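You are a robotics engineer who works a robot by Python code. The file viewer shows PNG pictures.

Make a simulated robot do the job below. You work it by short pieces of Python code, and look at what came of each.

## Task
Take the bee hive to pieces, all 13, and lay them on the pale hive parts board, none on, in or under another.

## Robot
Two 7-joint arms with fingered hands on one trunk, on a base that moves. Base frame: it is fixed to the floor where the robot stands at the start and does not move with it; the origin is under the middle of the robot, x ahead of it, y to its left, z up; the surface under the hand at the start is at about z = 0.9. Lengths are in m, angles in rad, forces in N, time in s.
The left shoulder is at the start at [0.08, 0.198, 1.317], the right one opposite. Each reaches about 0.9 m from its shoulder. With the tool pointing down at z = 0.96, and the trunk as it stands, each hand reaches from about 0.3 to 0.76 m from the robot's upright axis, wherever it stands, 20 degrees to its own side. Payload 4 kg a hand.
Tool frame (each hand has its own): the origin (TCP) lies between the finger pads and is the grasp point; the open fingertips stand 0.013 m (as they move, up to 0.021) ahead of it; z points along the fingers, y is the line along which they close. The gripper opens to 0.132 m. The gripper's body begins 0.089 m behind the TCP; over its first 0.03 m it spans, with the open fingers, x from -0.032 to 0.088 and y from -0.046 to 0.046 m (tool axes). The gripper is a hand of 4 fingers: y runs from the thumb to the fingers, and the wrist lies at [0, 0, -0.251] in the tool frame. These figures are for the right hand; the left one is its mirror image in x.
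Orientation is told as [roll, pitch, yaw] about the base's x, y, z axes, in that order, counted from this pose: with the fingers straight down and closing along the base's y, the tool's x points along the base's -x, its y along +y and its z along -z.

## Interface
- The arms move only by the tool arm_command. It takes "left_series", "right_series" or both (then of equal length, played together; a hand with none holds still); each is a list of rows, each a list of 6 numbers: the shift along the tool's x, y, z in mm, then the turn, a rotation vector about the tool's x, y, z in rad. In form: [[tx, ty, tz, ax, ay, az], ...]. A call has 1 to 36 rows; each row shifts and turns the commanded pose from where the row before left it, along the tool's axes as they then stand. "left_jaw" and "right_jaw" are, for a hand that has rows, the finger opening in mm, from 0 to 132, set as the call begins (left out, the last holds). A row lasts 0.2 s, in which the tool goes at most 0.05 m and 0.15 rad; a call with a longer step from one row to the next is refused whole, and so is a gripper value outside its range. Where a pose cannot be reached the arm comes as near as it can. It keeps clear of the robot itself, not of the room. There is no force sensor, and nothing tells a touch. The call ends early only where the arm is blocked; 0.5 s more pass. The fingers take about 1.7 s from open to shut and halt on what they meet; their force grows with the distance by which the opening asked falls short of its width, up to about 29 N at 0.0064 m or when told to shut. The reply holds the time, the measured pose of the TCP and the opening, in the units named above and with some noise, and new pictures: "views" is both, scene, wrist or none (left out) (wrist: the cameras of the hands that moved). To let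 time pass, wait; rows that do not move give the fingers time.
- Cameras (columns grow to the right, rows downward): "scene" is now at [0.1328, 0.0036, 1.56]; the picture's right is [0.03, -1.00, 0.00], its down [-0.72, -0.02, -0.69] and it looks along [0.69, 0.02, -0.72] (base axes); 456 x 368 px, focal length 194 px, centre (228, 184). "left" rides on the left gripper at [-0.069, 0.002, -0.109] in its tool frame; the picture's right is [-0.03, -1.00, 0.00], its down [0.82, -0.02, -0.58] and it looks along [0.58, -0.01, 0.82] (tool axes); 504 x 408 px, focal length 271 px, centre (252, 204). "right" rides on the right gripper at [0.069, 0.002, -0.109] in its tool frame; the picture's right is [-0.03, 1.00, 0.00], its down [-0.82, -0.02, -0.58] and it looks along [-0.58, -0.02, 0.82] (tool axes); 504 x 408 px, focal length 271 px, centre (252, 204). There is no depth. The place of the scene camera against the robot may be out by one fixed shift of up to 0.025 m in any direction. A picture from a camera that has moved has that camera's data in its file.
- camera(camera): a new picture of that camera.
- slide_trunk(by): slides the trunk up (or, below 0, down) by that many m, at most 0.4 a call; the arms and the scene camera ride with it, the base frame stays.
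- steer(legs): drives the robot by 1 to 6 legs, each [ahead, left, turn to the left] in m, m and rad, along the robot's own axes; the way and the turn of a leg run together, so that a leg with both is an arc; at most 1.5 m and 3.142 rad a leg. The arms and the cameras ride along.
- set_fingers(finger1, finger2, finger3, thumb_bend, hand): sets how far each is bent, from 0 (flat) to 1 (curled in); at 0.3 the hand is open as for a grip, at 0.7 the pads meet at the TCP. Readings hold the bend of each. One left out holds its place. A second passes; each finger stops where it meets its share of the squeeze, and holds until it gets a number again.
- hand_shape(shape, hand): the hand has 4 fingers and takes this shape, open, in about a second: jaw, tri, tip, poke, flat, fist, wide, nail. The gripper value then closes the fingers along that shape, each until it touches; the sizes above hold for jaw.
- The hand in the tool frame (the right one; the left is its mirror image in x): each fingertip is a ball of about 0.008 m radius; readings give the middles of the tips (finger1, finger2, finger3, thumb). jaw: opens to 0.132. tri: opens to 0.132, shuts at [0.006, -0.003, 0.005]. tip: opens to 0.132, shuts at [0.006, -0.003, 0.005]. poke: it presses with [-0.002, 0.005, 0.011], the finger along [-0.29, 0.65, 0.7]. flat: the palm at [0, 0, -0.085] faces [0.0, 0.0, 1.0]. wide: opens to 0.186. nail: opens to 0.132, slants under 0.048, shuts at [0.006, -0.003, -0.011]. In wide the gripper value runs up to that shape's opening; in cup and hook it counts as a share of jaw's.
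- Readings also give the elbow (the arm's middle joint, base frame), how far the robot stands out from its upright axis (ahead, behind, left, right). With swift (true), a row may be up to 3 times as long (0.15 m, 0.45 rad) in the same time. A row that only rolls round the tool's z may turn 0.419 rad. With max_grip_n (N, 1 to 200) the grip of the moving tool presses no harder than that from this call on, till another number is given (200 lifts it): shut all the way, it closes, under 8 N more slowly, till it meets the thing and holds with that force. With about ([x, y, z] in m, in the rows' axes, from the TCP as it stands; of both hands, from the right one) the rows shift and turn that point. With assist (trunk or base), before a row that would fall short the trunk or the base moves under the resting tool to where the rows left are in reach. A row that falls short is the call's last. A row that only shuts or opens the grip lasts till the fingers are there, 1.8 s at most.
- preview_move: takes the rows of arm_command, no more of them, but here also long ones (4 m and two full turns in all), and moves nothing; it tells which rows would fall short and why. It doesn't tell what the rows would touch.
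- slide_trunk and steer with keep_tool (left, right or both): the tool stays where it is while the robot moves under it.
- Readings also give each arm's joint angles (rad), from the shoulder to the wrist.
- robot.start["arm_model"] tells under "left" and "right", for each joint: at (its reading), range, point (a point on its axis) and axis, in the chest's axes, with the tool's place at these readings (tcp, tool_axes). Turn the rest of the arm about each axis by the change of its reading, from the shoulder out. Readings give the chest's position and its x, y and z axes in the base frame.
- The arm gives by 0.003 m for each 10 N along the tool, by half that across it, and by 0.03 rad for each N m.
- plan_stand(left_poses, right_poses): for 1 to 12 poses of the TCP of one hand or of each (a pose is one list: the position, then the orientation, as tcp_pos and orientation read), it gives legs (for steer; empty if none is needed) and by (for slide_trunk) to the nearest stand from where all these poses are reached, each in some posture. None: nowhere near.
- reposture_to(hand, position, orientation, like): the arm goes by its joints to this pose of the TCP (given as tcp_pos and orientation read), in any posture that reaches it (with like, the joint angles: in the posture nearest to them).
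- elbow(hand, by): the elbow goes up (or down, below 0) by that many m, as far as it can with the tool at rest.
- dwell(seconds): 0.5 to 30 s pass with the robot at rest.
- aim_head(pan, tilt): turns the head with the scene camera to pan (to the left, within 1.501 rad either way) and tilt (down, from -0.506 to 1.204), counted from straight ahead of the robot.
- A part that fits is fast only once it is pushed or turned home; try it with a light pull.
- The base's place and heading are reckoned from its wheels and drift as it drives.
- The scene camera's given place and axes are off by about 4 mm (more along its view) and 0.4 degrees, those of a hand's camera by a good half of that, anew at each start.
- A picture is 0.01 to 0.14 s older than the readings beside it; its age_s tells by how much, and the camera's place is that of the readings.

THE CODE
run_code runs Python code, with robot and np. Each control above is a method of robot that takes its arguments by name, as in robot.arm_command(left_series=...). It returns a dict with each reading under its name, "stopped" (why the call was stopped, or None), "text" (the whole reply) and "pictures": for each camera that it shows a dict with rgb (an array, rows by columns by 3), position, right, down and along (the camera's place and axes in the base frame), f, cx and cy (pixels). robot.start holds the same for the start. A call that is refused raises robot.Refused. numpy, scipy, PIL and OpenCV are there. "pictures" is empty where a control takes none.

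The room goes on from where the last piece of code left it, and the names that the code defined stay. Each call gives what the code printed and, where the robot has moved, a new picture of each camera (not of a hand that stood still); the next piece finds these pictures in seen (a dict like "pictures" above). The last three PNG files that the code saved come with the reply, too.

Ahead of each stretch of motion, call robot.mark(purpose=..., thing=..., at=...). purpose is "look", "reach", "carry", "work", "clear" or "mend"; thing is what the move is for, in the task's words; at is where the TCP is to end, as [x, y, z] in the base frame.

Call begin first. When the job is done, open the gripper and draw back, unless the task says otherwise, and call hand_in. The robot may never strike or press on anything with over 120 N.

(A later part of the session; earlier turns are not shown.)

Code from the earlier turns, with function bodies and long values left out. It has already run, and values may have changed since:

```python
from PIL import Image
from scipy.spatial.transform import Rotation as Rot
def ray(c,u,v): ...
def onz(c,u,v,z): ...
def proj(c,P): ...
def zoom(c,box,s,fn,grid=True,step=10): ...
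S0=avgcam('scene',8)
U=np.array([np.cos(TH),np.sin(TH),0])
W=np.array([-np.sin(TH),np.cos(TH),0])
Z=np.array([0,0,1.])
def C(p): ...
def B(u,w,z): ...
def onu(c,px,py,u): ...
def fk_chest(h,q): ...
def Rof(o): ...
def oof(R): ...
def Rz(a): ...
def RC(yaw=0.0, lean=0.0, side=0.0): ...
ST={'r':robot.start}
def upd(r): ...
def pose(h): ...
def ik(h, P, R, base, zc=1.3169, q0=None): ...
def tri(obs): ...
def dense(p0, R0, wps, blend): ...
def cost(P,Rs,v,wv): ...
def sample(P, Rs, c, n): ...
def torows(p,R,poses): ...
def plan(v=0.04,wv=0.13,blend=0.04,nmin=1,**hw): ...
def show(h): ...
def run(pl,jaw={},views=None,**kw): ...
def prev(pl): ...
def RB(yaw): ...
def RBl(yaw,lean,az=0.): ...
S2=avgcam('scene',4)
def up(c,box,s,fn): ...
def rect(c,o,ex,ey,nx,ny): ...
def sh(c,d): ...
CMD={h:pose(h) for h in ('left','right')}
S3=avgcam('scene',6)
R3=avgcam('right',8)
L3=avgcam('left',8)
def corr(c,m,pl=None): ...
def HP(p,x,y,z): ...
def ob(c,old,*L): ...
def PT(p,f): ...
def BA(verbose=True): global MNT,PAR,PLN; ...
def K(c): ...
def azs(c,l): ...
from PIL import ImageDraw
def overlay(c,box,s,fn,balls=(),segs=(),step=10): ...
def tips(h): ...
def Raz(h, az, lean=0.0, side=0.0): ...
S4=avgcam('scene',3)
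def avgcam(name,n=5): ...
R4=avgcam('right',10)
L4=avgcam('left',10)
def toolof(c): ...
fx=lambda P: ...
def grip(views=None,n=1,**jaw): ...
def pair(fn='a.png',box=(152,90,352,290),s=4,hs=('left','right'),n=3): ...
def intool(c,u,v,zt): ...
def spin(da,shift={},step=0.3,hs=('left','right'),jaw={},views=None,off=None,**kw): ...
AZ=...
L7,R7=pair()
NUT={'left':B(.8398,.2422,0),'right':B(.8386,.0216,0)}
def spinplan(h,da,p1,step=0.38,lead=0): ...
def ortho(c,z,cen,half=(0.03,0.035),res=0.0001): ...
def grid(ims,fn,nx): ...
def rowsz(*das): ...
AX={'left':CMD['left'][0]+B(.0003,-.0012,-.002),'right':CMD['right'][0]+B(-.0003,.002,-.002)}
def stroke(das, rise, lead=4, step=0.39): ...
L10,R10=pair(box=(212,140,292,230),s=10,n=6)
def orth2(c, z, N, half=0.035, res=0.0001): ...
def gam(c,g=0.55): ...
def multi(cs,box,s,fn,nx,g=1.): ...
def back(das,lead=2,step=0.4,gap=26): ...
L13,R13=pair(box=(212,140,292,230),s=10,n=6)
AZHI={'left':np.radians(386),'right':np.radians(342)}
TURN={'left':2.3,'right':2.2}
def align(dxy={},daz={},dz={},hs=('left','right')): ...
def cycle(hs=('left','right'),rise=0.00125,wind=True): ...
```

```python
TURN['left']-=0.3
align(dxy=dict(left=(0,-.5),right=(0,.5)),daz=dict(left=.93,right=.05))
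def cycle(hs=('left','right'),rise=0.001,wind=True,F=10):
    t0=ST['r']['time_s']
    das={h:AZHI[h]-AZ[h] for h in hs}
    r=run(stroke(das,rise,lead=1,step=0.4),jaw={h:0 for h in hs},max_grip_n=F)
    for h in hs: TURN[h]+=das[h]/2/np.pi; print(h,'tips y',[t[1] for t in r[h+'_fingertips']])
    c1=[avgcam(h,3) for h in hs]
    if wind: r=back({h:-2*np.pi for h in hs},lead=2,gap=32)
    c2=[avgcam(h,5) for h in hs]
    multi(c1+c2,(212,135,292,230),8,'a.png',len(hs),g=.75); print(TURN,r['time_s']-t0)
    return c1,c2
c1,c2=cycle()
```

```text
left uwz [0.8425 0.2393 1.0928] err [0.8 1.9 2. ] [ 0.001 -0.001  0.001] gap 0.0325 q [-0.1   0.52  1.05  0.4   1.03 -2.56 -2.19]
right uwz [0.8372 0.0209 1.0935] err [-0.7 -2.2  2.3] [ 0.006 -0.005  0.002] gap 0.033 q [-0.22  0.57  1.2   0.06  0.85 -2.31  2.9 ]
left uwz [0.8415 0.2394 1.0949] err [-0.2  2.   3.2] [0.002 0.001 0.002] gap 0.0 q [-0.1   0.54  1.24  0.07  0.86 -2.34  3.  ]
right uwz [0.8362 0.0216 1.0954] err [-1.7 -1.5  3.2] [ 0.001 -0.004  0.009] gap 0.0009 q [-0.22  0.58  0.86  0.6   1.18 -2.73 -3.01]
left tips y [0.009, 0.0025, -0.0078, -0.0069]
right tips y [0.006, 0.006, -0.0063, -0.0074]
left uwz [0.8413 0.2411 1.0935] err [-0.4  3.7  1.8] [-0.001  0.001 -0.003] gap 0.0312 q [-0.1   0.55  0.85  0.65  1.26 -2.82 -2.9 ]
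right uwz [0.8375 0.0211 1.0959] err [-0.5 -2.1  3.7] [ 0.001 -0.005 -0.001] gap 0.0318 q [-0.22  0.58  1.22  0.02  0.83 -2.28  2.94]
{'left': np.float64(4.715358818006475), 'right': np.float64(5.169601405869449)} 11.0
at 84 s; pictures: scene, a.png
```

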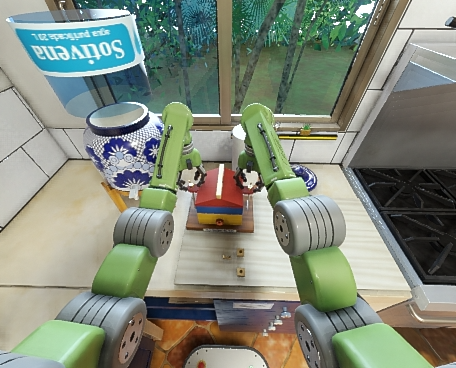

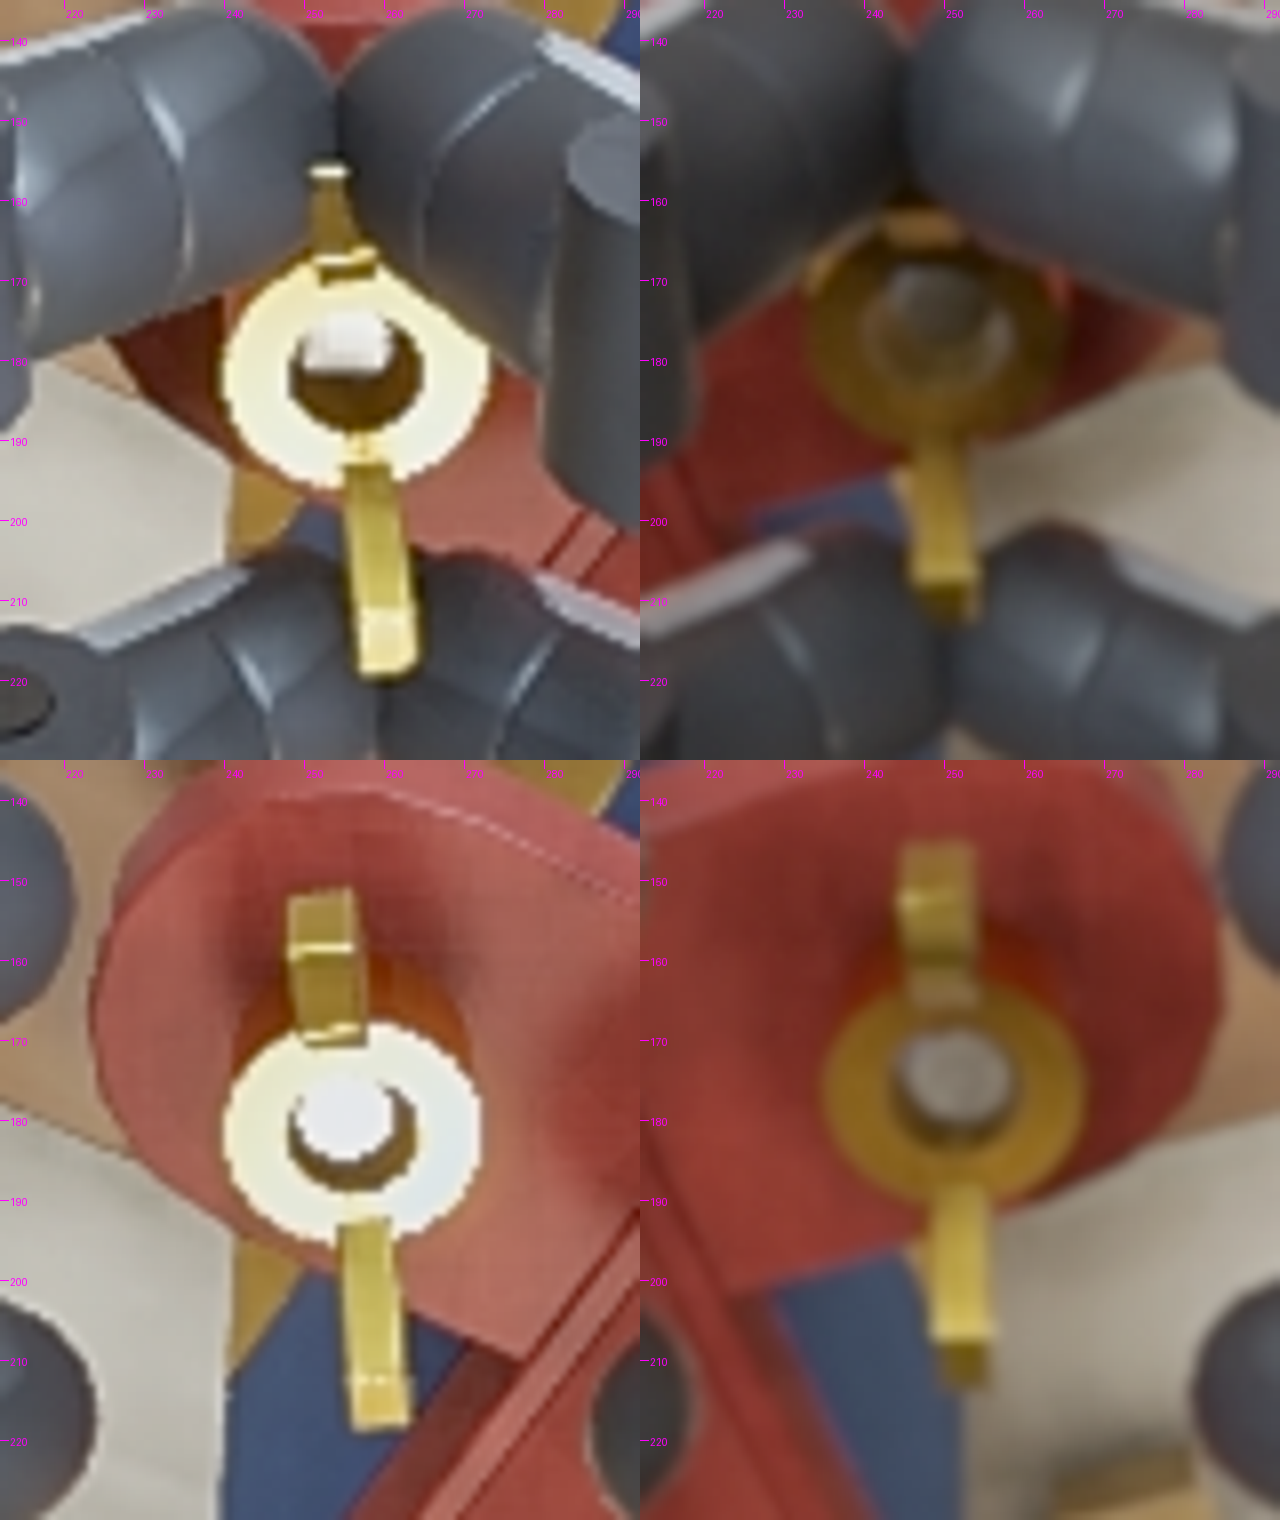

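```python
robot.mark(purpose='work',thing='both wing nuts',at=list(NUT['right']+Z*1.102))
for h in AX: AX[h]=AX[h]-Z*.0015
pl={}
for h in AX:
    p,R=CMD[h]; pl[h]=[(AX[h],R)]*5
    for dz,a in ((0,.15),(.001,.45),(.003,.75),(.006,.95),(.009,1.05),(.011,1.1)): pl[h].append((AX[h]+Z*dz,R@Rot.from_rotvec([0,0,-a]).as_matrix()))
    AZ[h]+=1.1
r=run(pl,jaw=dict(left=0,right=0),max_grip_n=10)
print(r['left_fingertips'],r['right_fingertips'])
L14,R14=pair(box=(192,100,312,240),s=6,n=4)
```

```text
Traceback (most recent call last):
  File "code41", line 9, in <module>
    r=run(pl,jaw=dict(left=0,right=0),max_grip_n=10)
  File "code6", line 61, in run
    r=upd(robot.arm_command(**a))
          ~~~~~~~~~~~~~~~~~^^^^^
Refused: row 8 steps farther than a row can; nothing moved
at 84 s; pictures: scene
```

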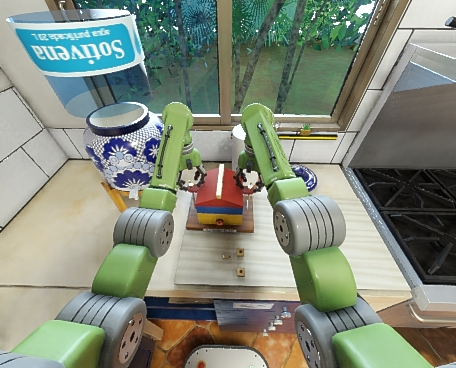

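```python
for h in AZ: AZ[h]-=1.1
pl={}
for h in AX:
    p,R=CMD[h]; pl[h]=[(AX[h],R)]*5
    for dz,a in ((0,.14),(.0005,.42),(.002,.56),(.004,.70),(.0065,.84),(.009,.98),(.011,1.1)): pl[h].append((AX[h]+Z*dz,R@Rot.from_rotvec([0,0,-a]).as_matrix()))
r=run(pl,jaw=dict(left=0,right=0),max_grip_n=10)
for h in AZ: AZ[h]+=1.1
print(r['left_fingertips'],r['right_fingertips'])
L14,R14=pair(box=(192,100,312,240),s=6,n=4)
```

```text
left uwz [0.8428 0.2394 1.1034] err [1.1 2.  2.2] [ 0.003 -0.003  0.   ] gap 0.0 q [-0.1   0.53  1.12  0.31  1.02 -2.55 -2.04]
right uwz [0.8356 0.0223 1.104 ] err [-2.3 -0.8  2.3] [-0.001 -0.004  0.005] gap 0.0 q [-0.22  0.56  1.09  0.28  0.99 -2.5   1.99]
[[-0.0182, 0.0101, 0.0059], [0.0176, 0.0061, 0.0039], [0.0184, -0.0085, 0.005], [-0.0189, -0.0057, 0.0045]] [[0.0179, 0.0098, 0.0044], [-0.0181, 0.0012, 0.0047], [-0.0183, -0.0059, 0.004], [0.0191, -0.0055, 0.0039]]
at 87 s; pictures: scene, right, left, a.png
```

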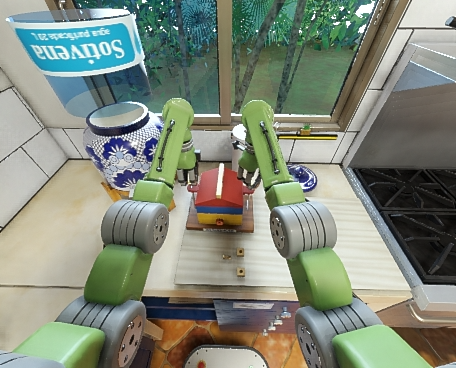

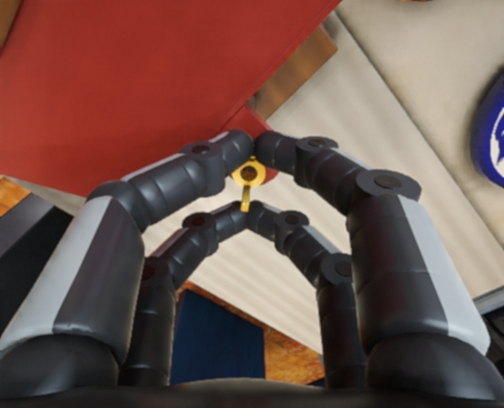

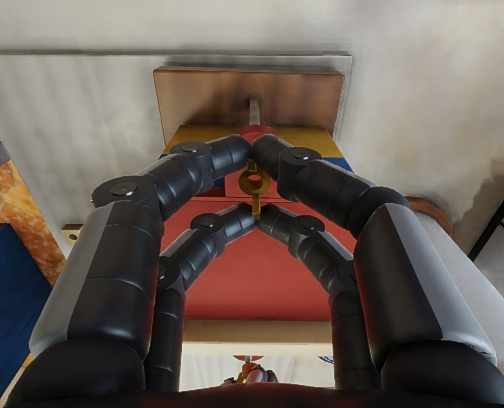

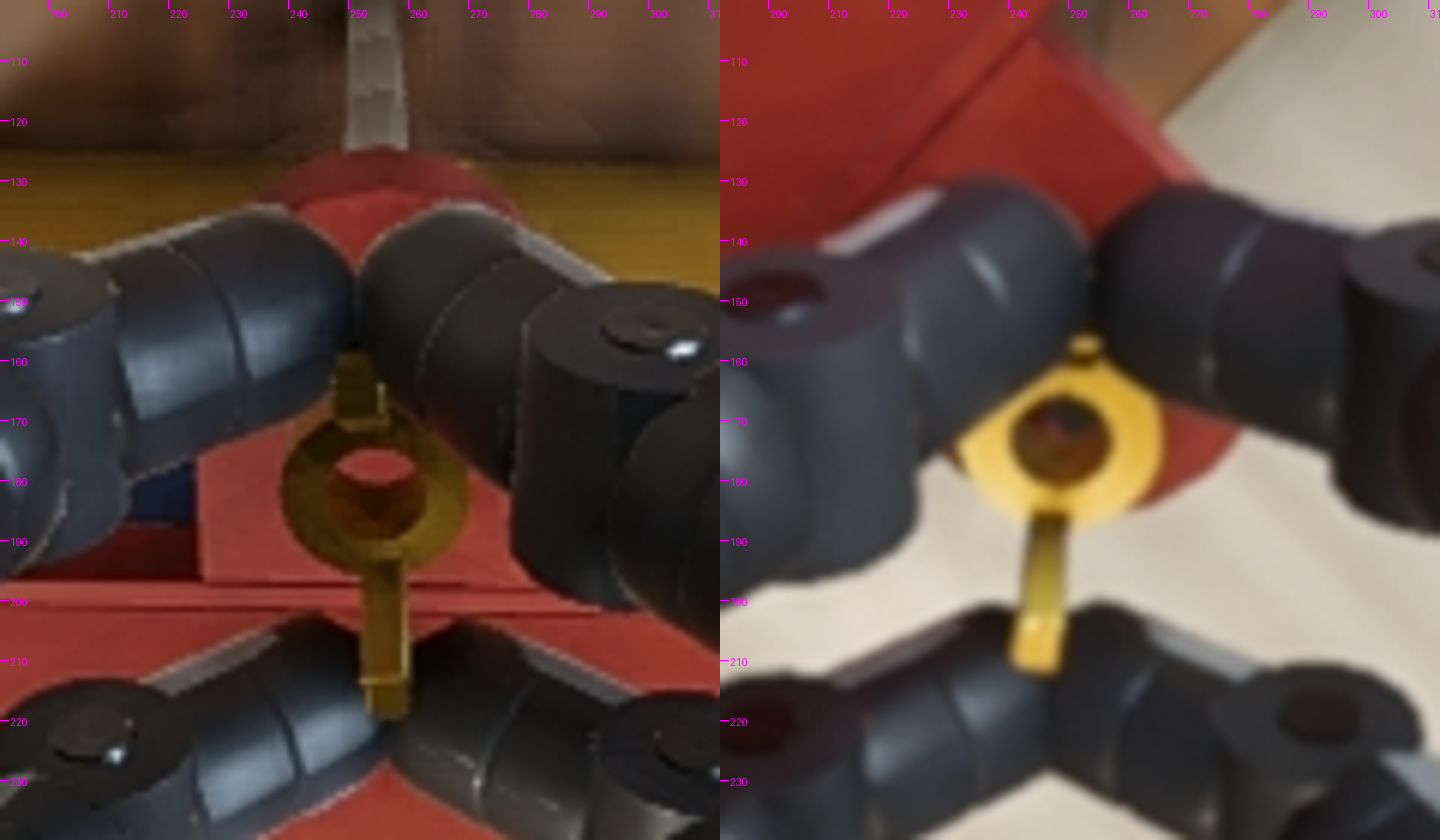

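```python
S5=avgcam('scene',3)
def handsegs(p,R,h):
    s=-1 if h=='left' else 1
    T=lambda x,y,z:p+R@np.array([s*x,y,z])
    return [[T(0,0,0),T(0,0,-.251)],[T(0,0,-.109),T(.069,0,-.109)],[T(0,0,-.181),T(-.06,0,-.181)],[T(-.032,-.046,-.089),T(.088,-.046,-.089),T(.088,.046,-.089),T(-.032,.046,-.089),T(-.032,-.046,-.089)]]
overlay(S3,(110,140,330,250),6,'a.png',segs=handsegs(*toolof(L3),'left')+handsegs(*toolof(R3),'right'))
overlay(S4,(150,100,290,220),9,'b.png',segs=handsegs(*toolof(L4),'left')+handsegs(*toolof(R4),'right'))
p0=np.array(robot.start['left_tcp_pos'])
overlay(S0,(50,160,170,260),9,'c.png',segs=handsegs(p0,RB(0),'left'))
```

```text
at 87 s; pictures: a.png, b.png, c.png
```

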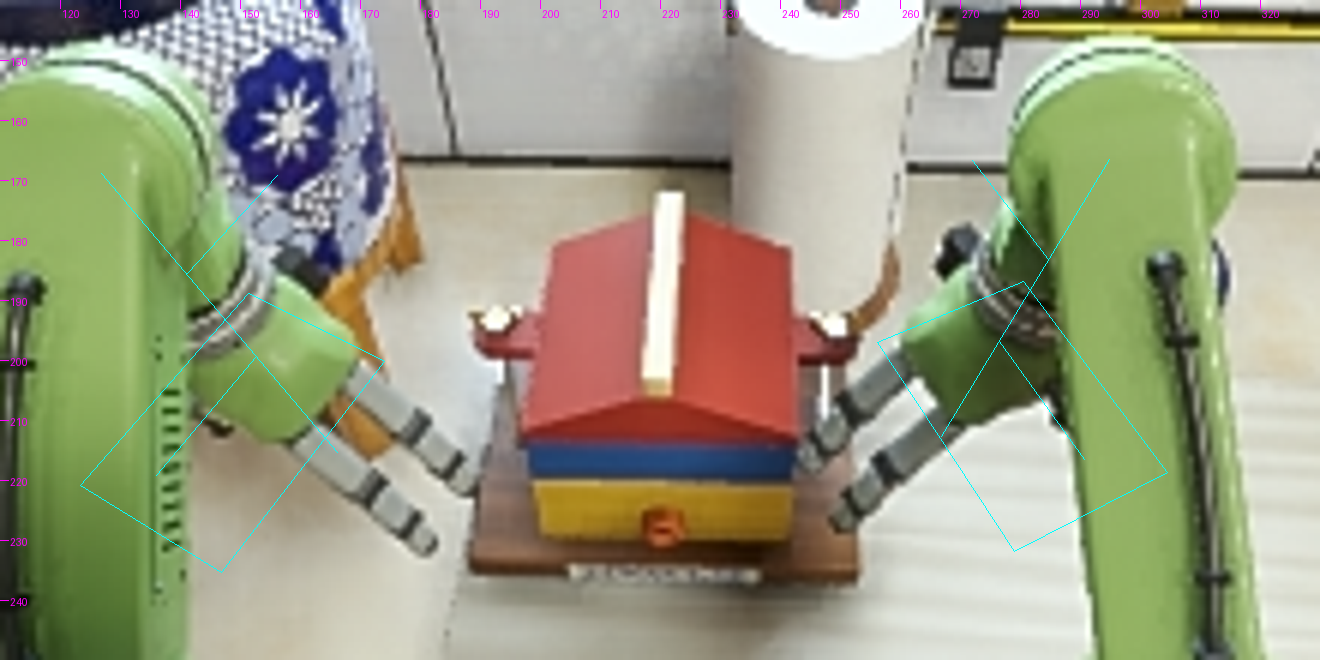

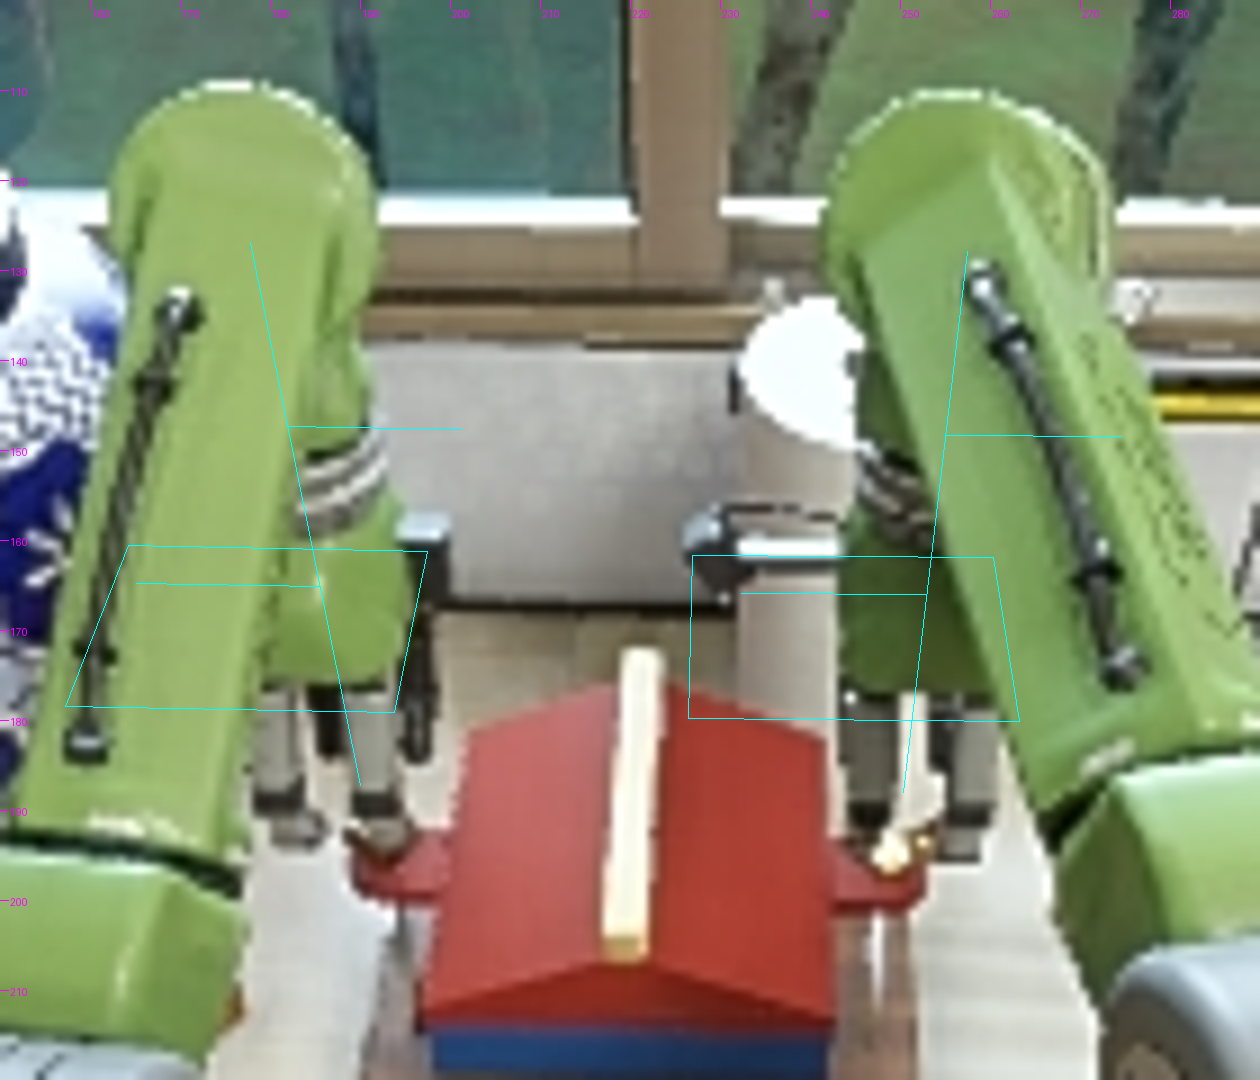

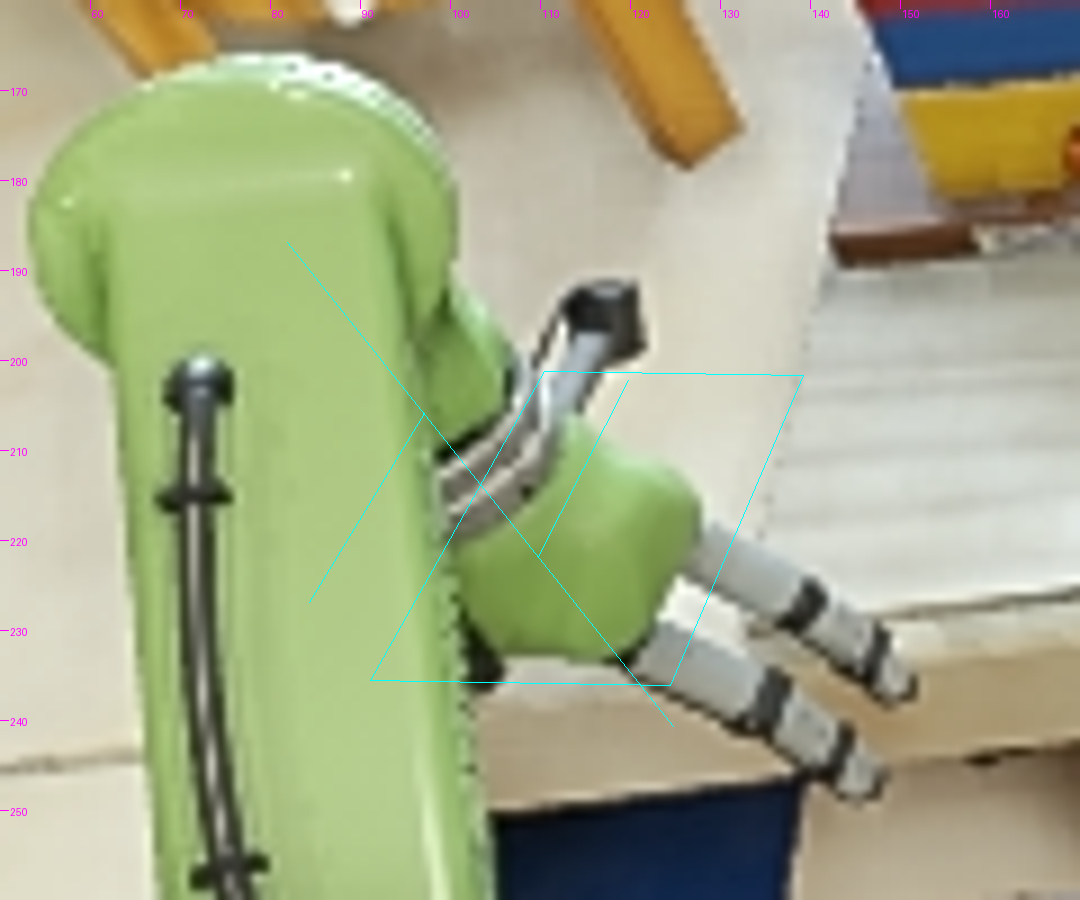

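```python
def topmap(c,z=.9197,ur=(.5,1.0),wr=(.34,-.56),res=.0006,old=False,fn=None,step=.05):
    k=corr(c,MNT[c['name']],PLN if old else None)
    im=Image.fromarray(rect(k,B(ur[1],wr[0],z),-W*res,-U*res,int((wr[0]-wr[1])/res),int((ur[1]-ur[0])/res))); d=ImageDraw.Draw(im)
    for u in np.arange(np.ceil(ur[0]/step)*step,ur[1],step):
        y=(ur[1]-u)/res; d.text((2,y-5),'%.2f'%u,fill=(255,0,255))
        for w in np.arange(np.ceil(wr[1]/step)*step,wr[0],step):
            x=(wr[0]-w)/res; d.line([(x-3,y),(x+3,y)],fill=(255,0,255)); d.line([(x,y-3),(x,y+3)],fill=(255,0,255))
    for w in np.arange(np.ceil(wr[1]/step)*step,wr[0],step): d.text(((wr[0]-w)/res-10,2),'%.2f'%w,fill=(255,0,255))
    if fn: im.save(fn)
    return np.array(im)
topmap(S3,fn='a.png'); topmap(S2,old=True,fn='b.png')
ZB=.9197
PN={'left':B(.708,.248,0),'right':B(.708,.016,0)}
# commanded-to-true offsets seen so far
pl=plan(v=lambda P:np.where(P[:,2]<.96,.015,.04),blend=.03,
 left=[(B(.8417,.2374,1.125),Raz('left',AZ['left']+.2)),(B(.706,.246,1.12),Raz('left',2.8)),(PN['left']+Z*1.0,Raz('left',np.pi)),(PN['left']+Z*.9345,Raz('left',np.pi))],
 right=[(B(.838,.02,1.125),Raz('right',AZ['right']+.2)),(B(.706,.005,1.12),Raz('right',2.6)),(PN['right']+Z*1.0,Raz('right',np.pi)),(PN['right']+Z*.9345,Raz('right',np.pi))])
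prev(pl)
```

```text
22 left hand would fall short: row 11, 12, 13 (row 11: joint 3, 6 at its end (1 is at the shoulder); short by 0.008 m and 0.052 rad; another posture of the arm reaches the last pose; with assist the robot looks for a place from which the rows are in reach)
right hand would fall short: row 12, 13, 14 (row 12: joint 3, 6 at its end (1 is at the shoulder); short by 0.004 m and 0.035 rad; another posture of the arm reaches the last pose; with assist the robot looks for a place from which the rows are in reach)
left fingertips at the last pose, as now bent (base frame): [[0.642, 0.349, 0.931], [0.677, 0.358, 0.932], [0.675, 0.372, 0.932], [0.639, 0.363, 0.932]]
right fingertips at the last pose, as
at 87 s; pictures: scene, a.png, b.png
```

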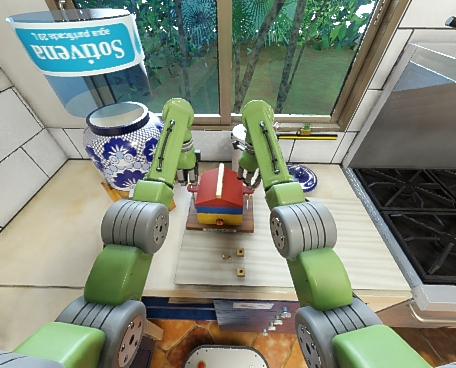

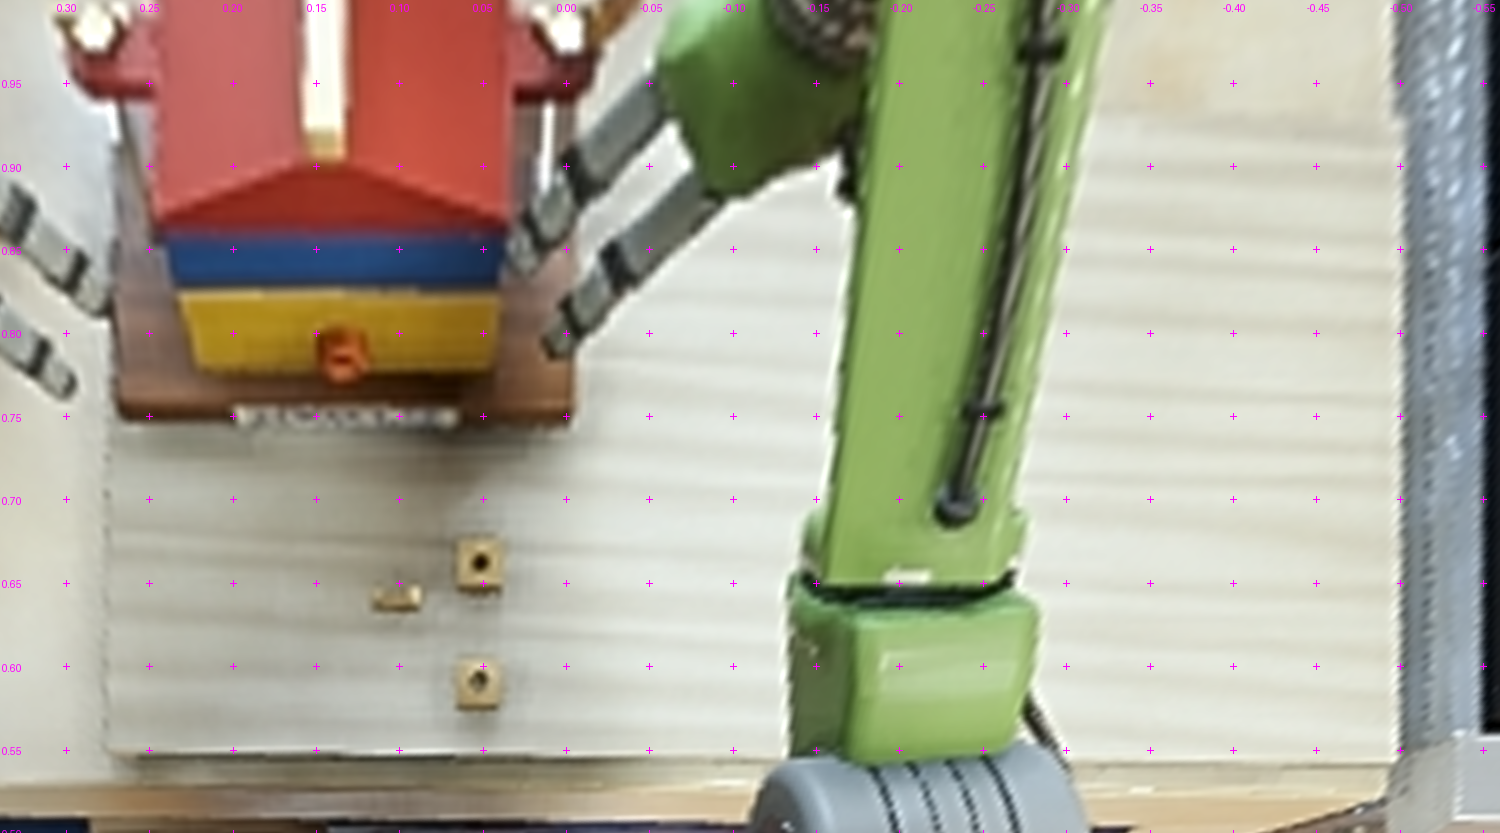

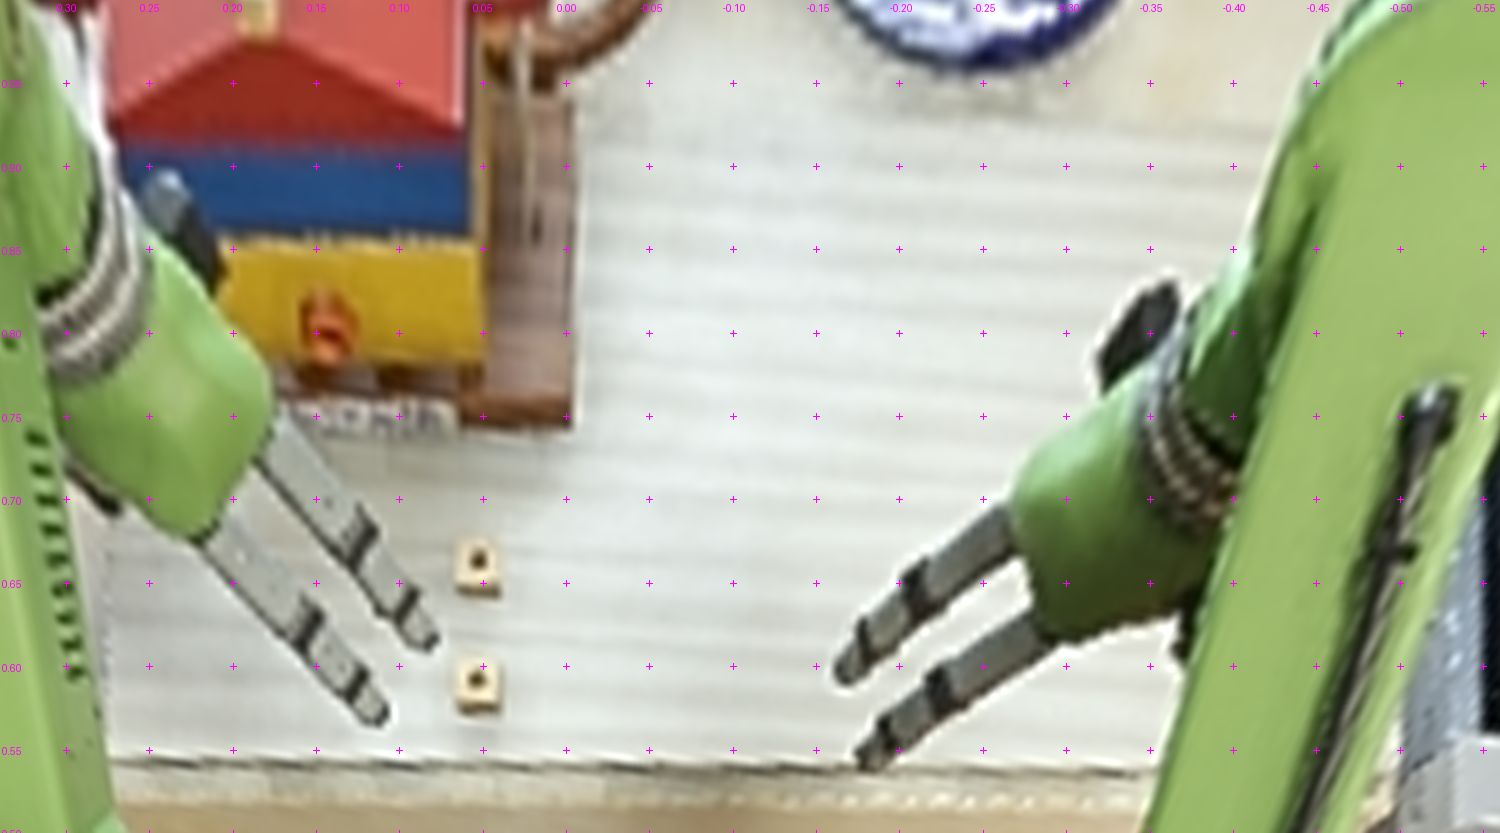

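```python
pl=plan(v=lambda P:np.where(P[:,2]<.96,.015,.04),blend=.03,
 left=[(B(.8417,.24,1.12),Raz('left',AZ['left']+.2)),(B(.712,.25,1.11),Raz('left',2.8,.16)),(PN['left']+Z*1.0,Raz('left',np.pi,.03)),(PN['left']+Z*.9345,Raz('left',np.pi))],
 right=[(B(.838,.02,1.12),Raz('right',AZ['right']+.2)),(B(.712,.0,1.11),Raz('right',2.6,.16)),(PN['right']+Z*1.0,Raz('right',np.pi,.03)),(PN['right']+Z*.9345,Raz('right',np.pi))])
def ok(pl):
    a={h+'_series':torows(*CMD[h],pl[h][:36]) for h in pl}
    t=robot.preview_move(**a)['text']; good=t.startswith('every row')
    print(len(next(iter(pl.values()))),'rows', 'ok' if good else t[:600]); return good
if ok(pl):
    robot.mark(purpose='carry',thing='both wing nuts',at=list(PN['right']+Z*.9345))
    r=run(pl); print(r['chest position'])
    L15,R15=pair(box=(192,100,312,240),s=6,n=4)
```

```text
22 rows ok
left uwz [0.7073 0.2499 0.9371] err [-0.7  1.9  2.6] [ 0.001 -0.006  0.005] gap 0.0 q [-0.11 -0.28  1.21  0.91  0.85 -2.32 -0.61]
right uwz [0.7079 0.0147 0.9373] err [-0.1 -1.3  2.8] [ 0.    -0.007 -0.001] gap 0.0 q [-0.27 -0.19  1.12  0.93  0.86 -2.34 -0.43]
[0.1984, 0.131, 1.3756]
at 92 s; pictures: scene, right, left, a.png
```

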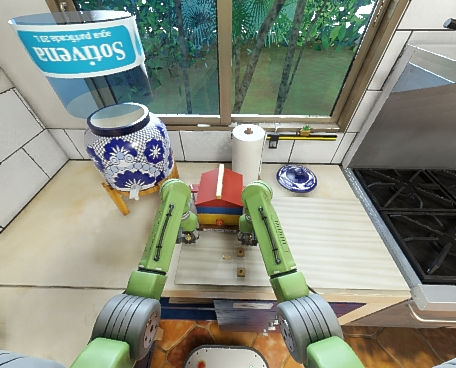

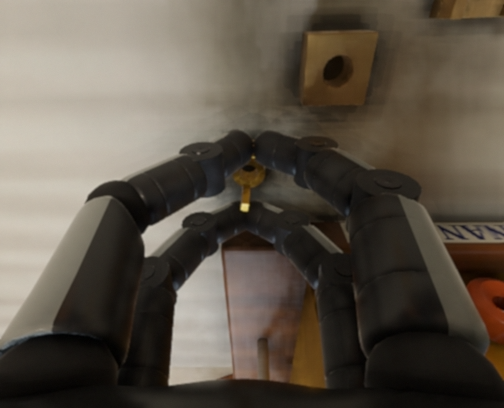

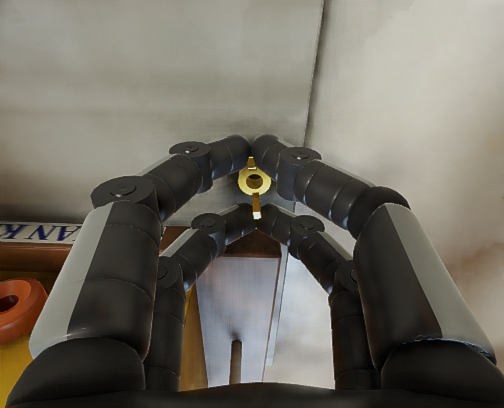

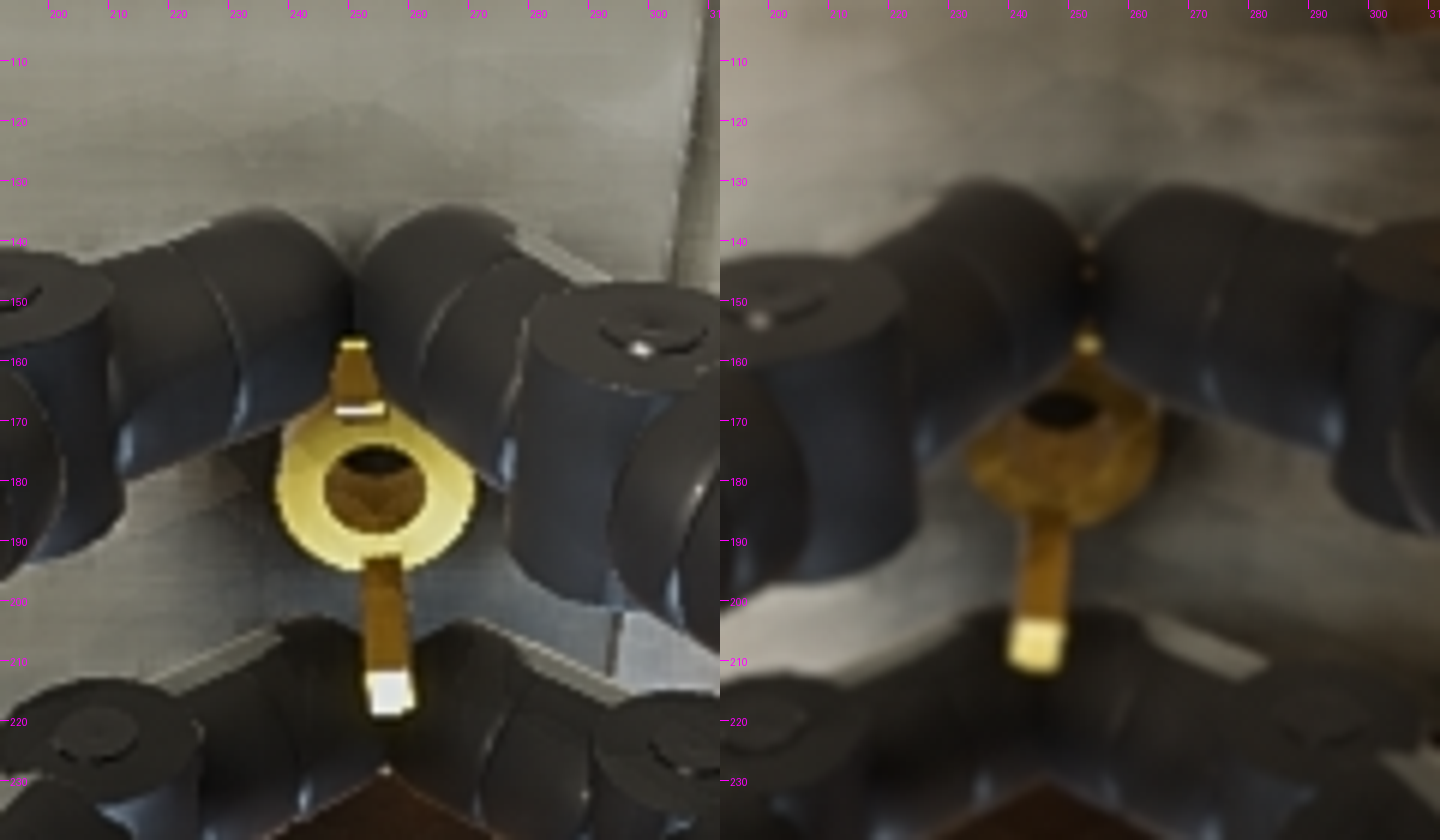

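```python
zoom(gam(R15,.7),(280,0,504,130),6,'a.png')
zoom(gam(R15,.7),(190,200,350,390),5,'b.png')
P,e=tri([(K(R15),337.5,69),(K(R7),426,125.5),(K(R13),264.5,235),(K(R3),375,18)]); print(C(P),e)
```

```text
[0.66025112 0.05316332 0.92610508] [array([ 5.1, -0.8]), array([-0.4, -1.3]), array([0.5, 0.3]), array([-0.4,  0.3])]
at 92 s; pictures: a.png, b.png
```

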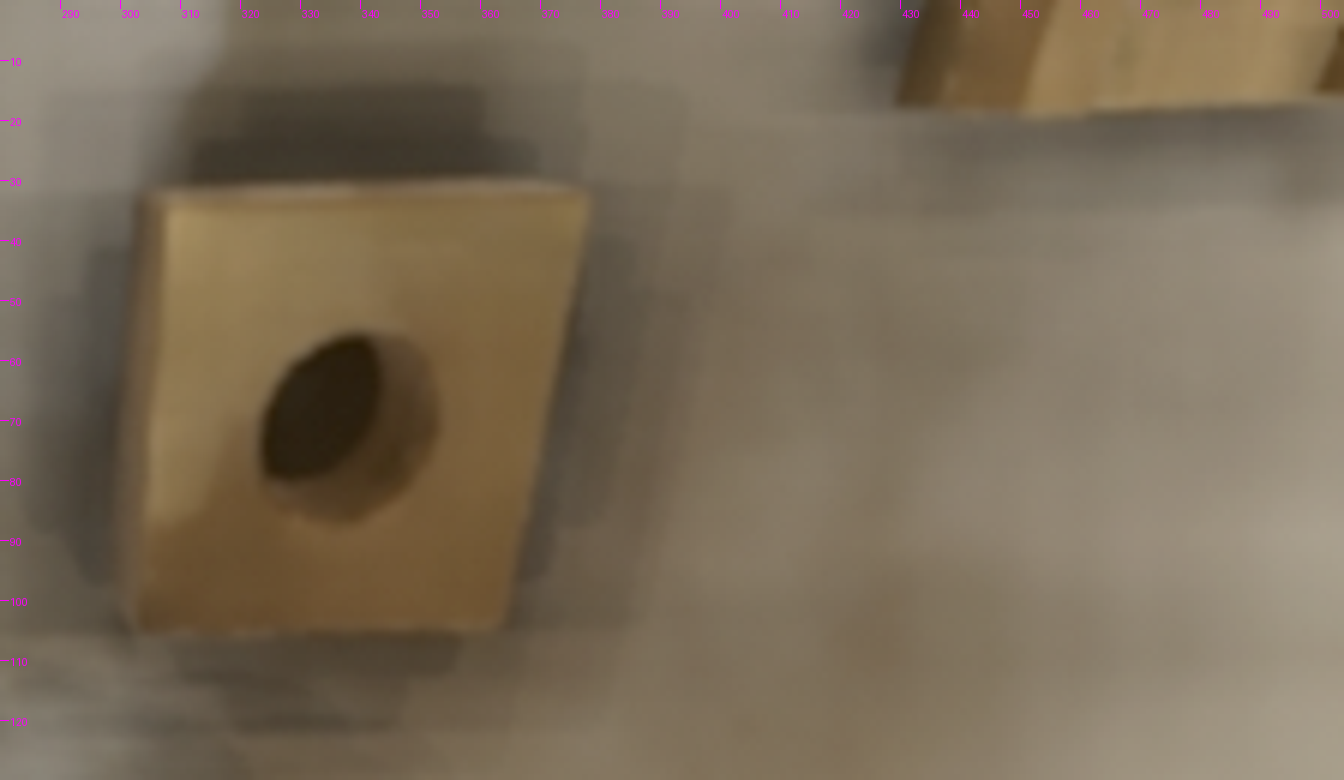

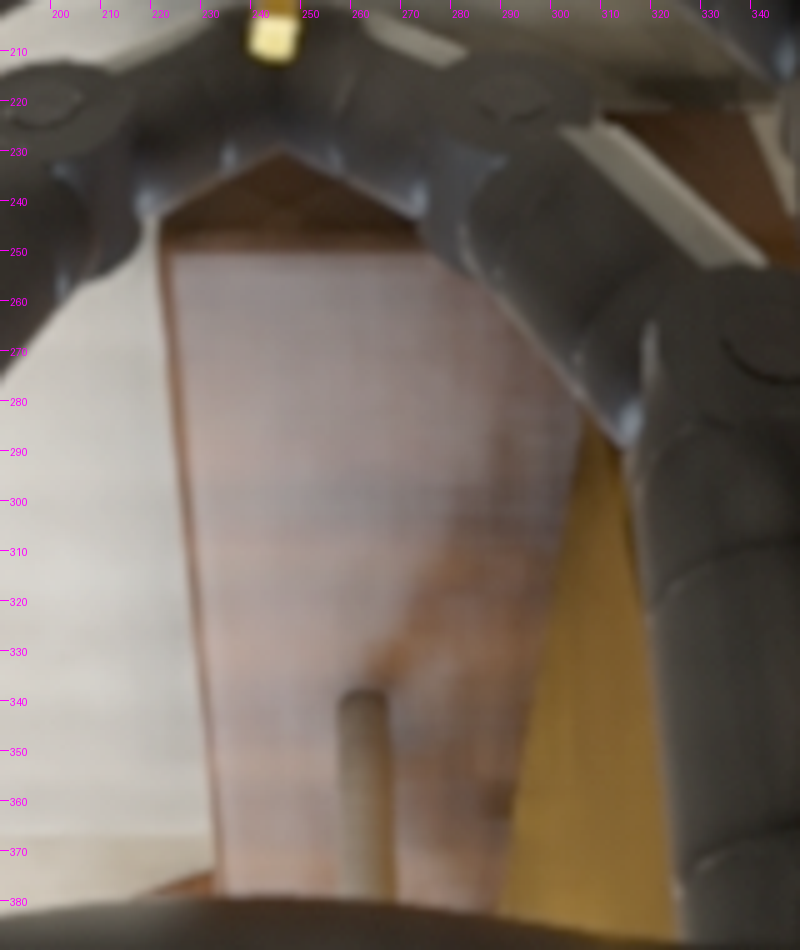

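```python
print(onu(K(R15),325,222.7,.7465),onu(K(R15),250,249,.7465),onu(K(R15),470,221,.7465),C(toolof(R15)[0]))
print(onu(K(L15),40,220.5,.7475),onu(K(L15),245,256,.7475),C(toolof(L15)[0]))
print(C(onz(K(R15),262.5,339,.939)),C(onz(K(R15),200,367,.917)))
zoom(gam(L15,.7),(0,200,320,390),4,'b.png')
```

```text
[0.7465     0.05808393 0.91952705] [0.7465     0.01266366 0.94045455] [0.7465     0.14369984 0.9211361 ] [0.70814677 0.01430289 0.9373995 ]
[0.7475     0.11756512 0.91445369] [0.7475     0.24746744 0.94343615] [0.7086998  0.25161173 0.93770357]
[0.84365326 0.01851649 0.939     ] [ 0.93863524 -0.04656956  0.917     ]
at 92 s; pictures: b.png
```

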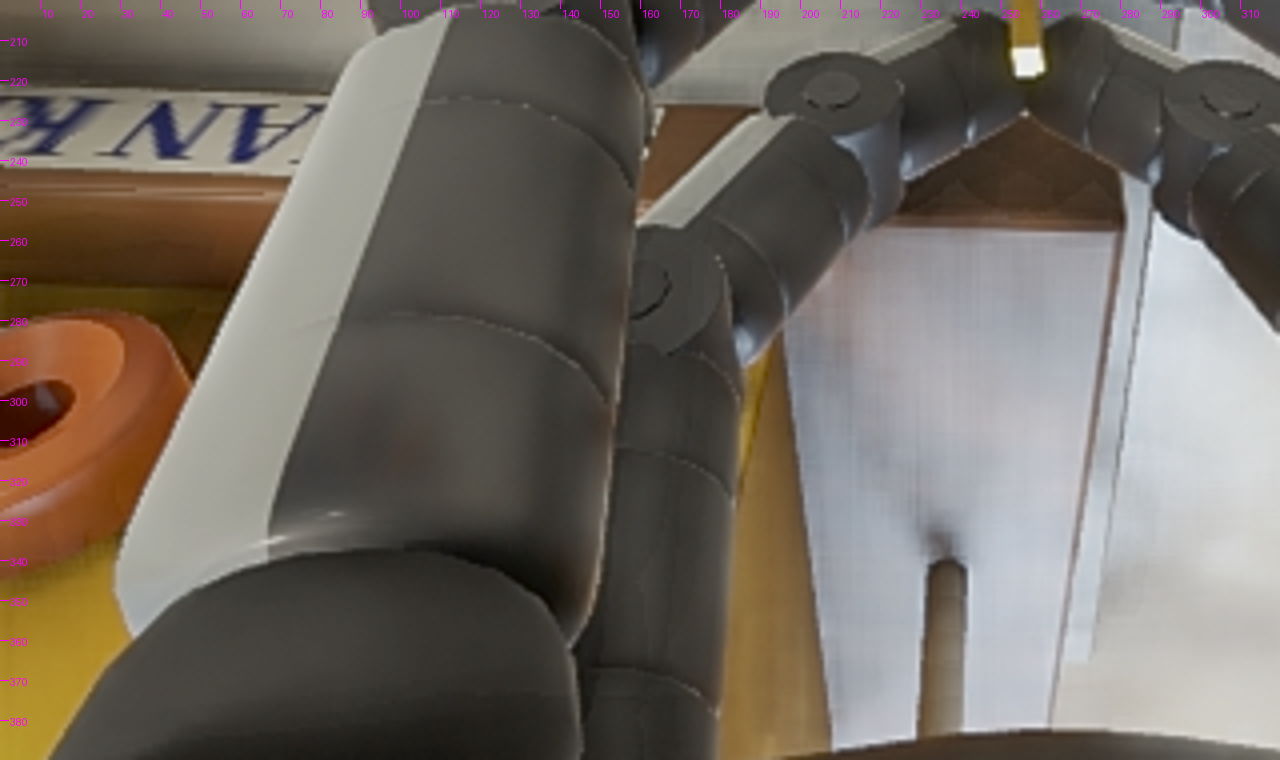

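```python
ZB=.918
robot.mark(purpose='carry',thing='both wing nuts',at=list(PN['right']+Z*.932))
r=run({h:[(CMD[h][0]-Z*.0025,CMD[h][1])] for h in PN})
robot.mark(purpose='clear',thing='both wing nuts',at=list(PN['right']+Z*.99))
r=grip(left=22,right=30)
HC=HP(PAR,0,0,0)
robot.mark(purpose='reach',thing='roof',at=list(HC+Z*1.15))
pl=plan(v=lambda P:np.where(P[:,2]<.96,.025,.045),blend=.04,
 left=[(PN['left']+Z*1.0,Raz('left',np.pi,.03)),(B(.72,.28,1.11),Raz('left',2.6,.2))],
 right=[(PN['right']+Z*1.0,Raz('right',np.pi,.03)),(B(.715,.02,1.12),Raz('right',np.pi,.18)),(B(.79,.09,1.165),Raz('right',np.pi,.12)),(HC+Z*1.15,Raz('right',np.pi-.009))])
if ok(pl):
    r=run(pl); print(r['chest position'])
    R16=avgcam('right',4); L16=avgcam('left',4)
    overlay(R16,(100,0,400,300),4,'a.png',balls=[(t,.008) for t in tips('right')],segs=[[PT(PAR,f) for f in ('-hl,-hw,z6','hl,-hw,z6','hl,hw,z6','-hl,hw,z6','-hl,-hw,z6')]])
```

```text
left uwz [0.7074 0.2502 0.9342] err [-0.6  2.2  2.2] [ 0.001 -0.006  0.005] gap 0.0 q [-0.11 -0.28  1.2   0.91  0.84 -2.31 -0.62]
right uwz [0.7074 0.0156 0.9342] err [-0.6 -0.4  2.2] [ 0.    -0.007 -0.001] gap 0.0 q [-0.28 -0.19  1.11  0.93  0.86 -2.33 -0.44]
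left uwz [0.7073 0.2501 0.9343] err [-0.7  2.1  2.3] [ 0.001 -0.006  0.005] gap 0.0227 q [-0.11 -0.28  1.2   0.91  0.84 -2.31 -0.62]
right uwz [0.7073 0.0157 0.9344] err [-0.7 -0.3  2.4] [ 0.    -0.007 -0.001] gap 0.0314 q [-0.28 -0.19  1.11  0.93  0.86 -2.33 -0.44]
10 rows ok
left uwz [0.7209 0.2816 1.1127] err [0.9 1.6 2.7] [ 0.003 -0.     0.002] gap 0.0231 q [-0.04 -0.38  1.61  0.98  1.13 -2.69 -0.93]
right uwz [0.8397 0.1312 1.1515] err [-0.3 -0.5  1.5] [-0.001 -0.001 -0.001] gap 0.0313 q [-0.4   0.87  0.83  0.23  0.98 -2.49 -0.18]
[0.198, 0.1321, 1.3849]
at 97 s; pictures: scene, right, left, a.png
```

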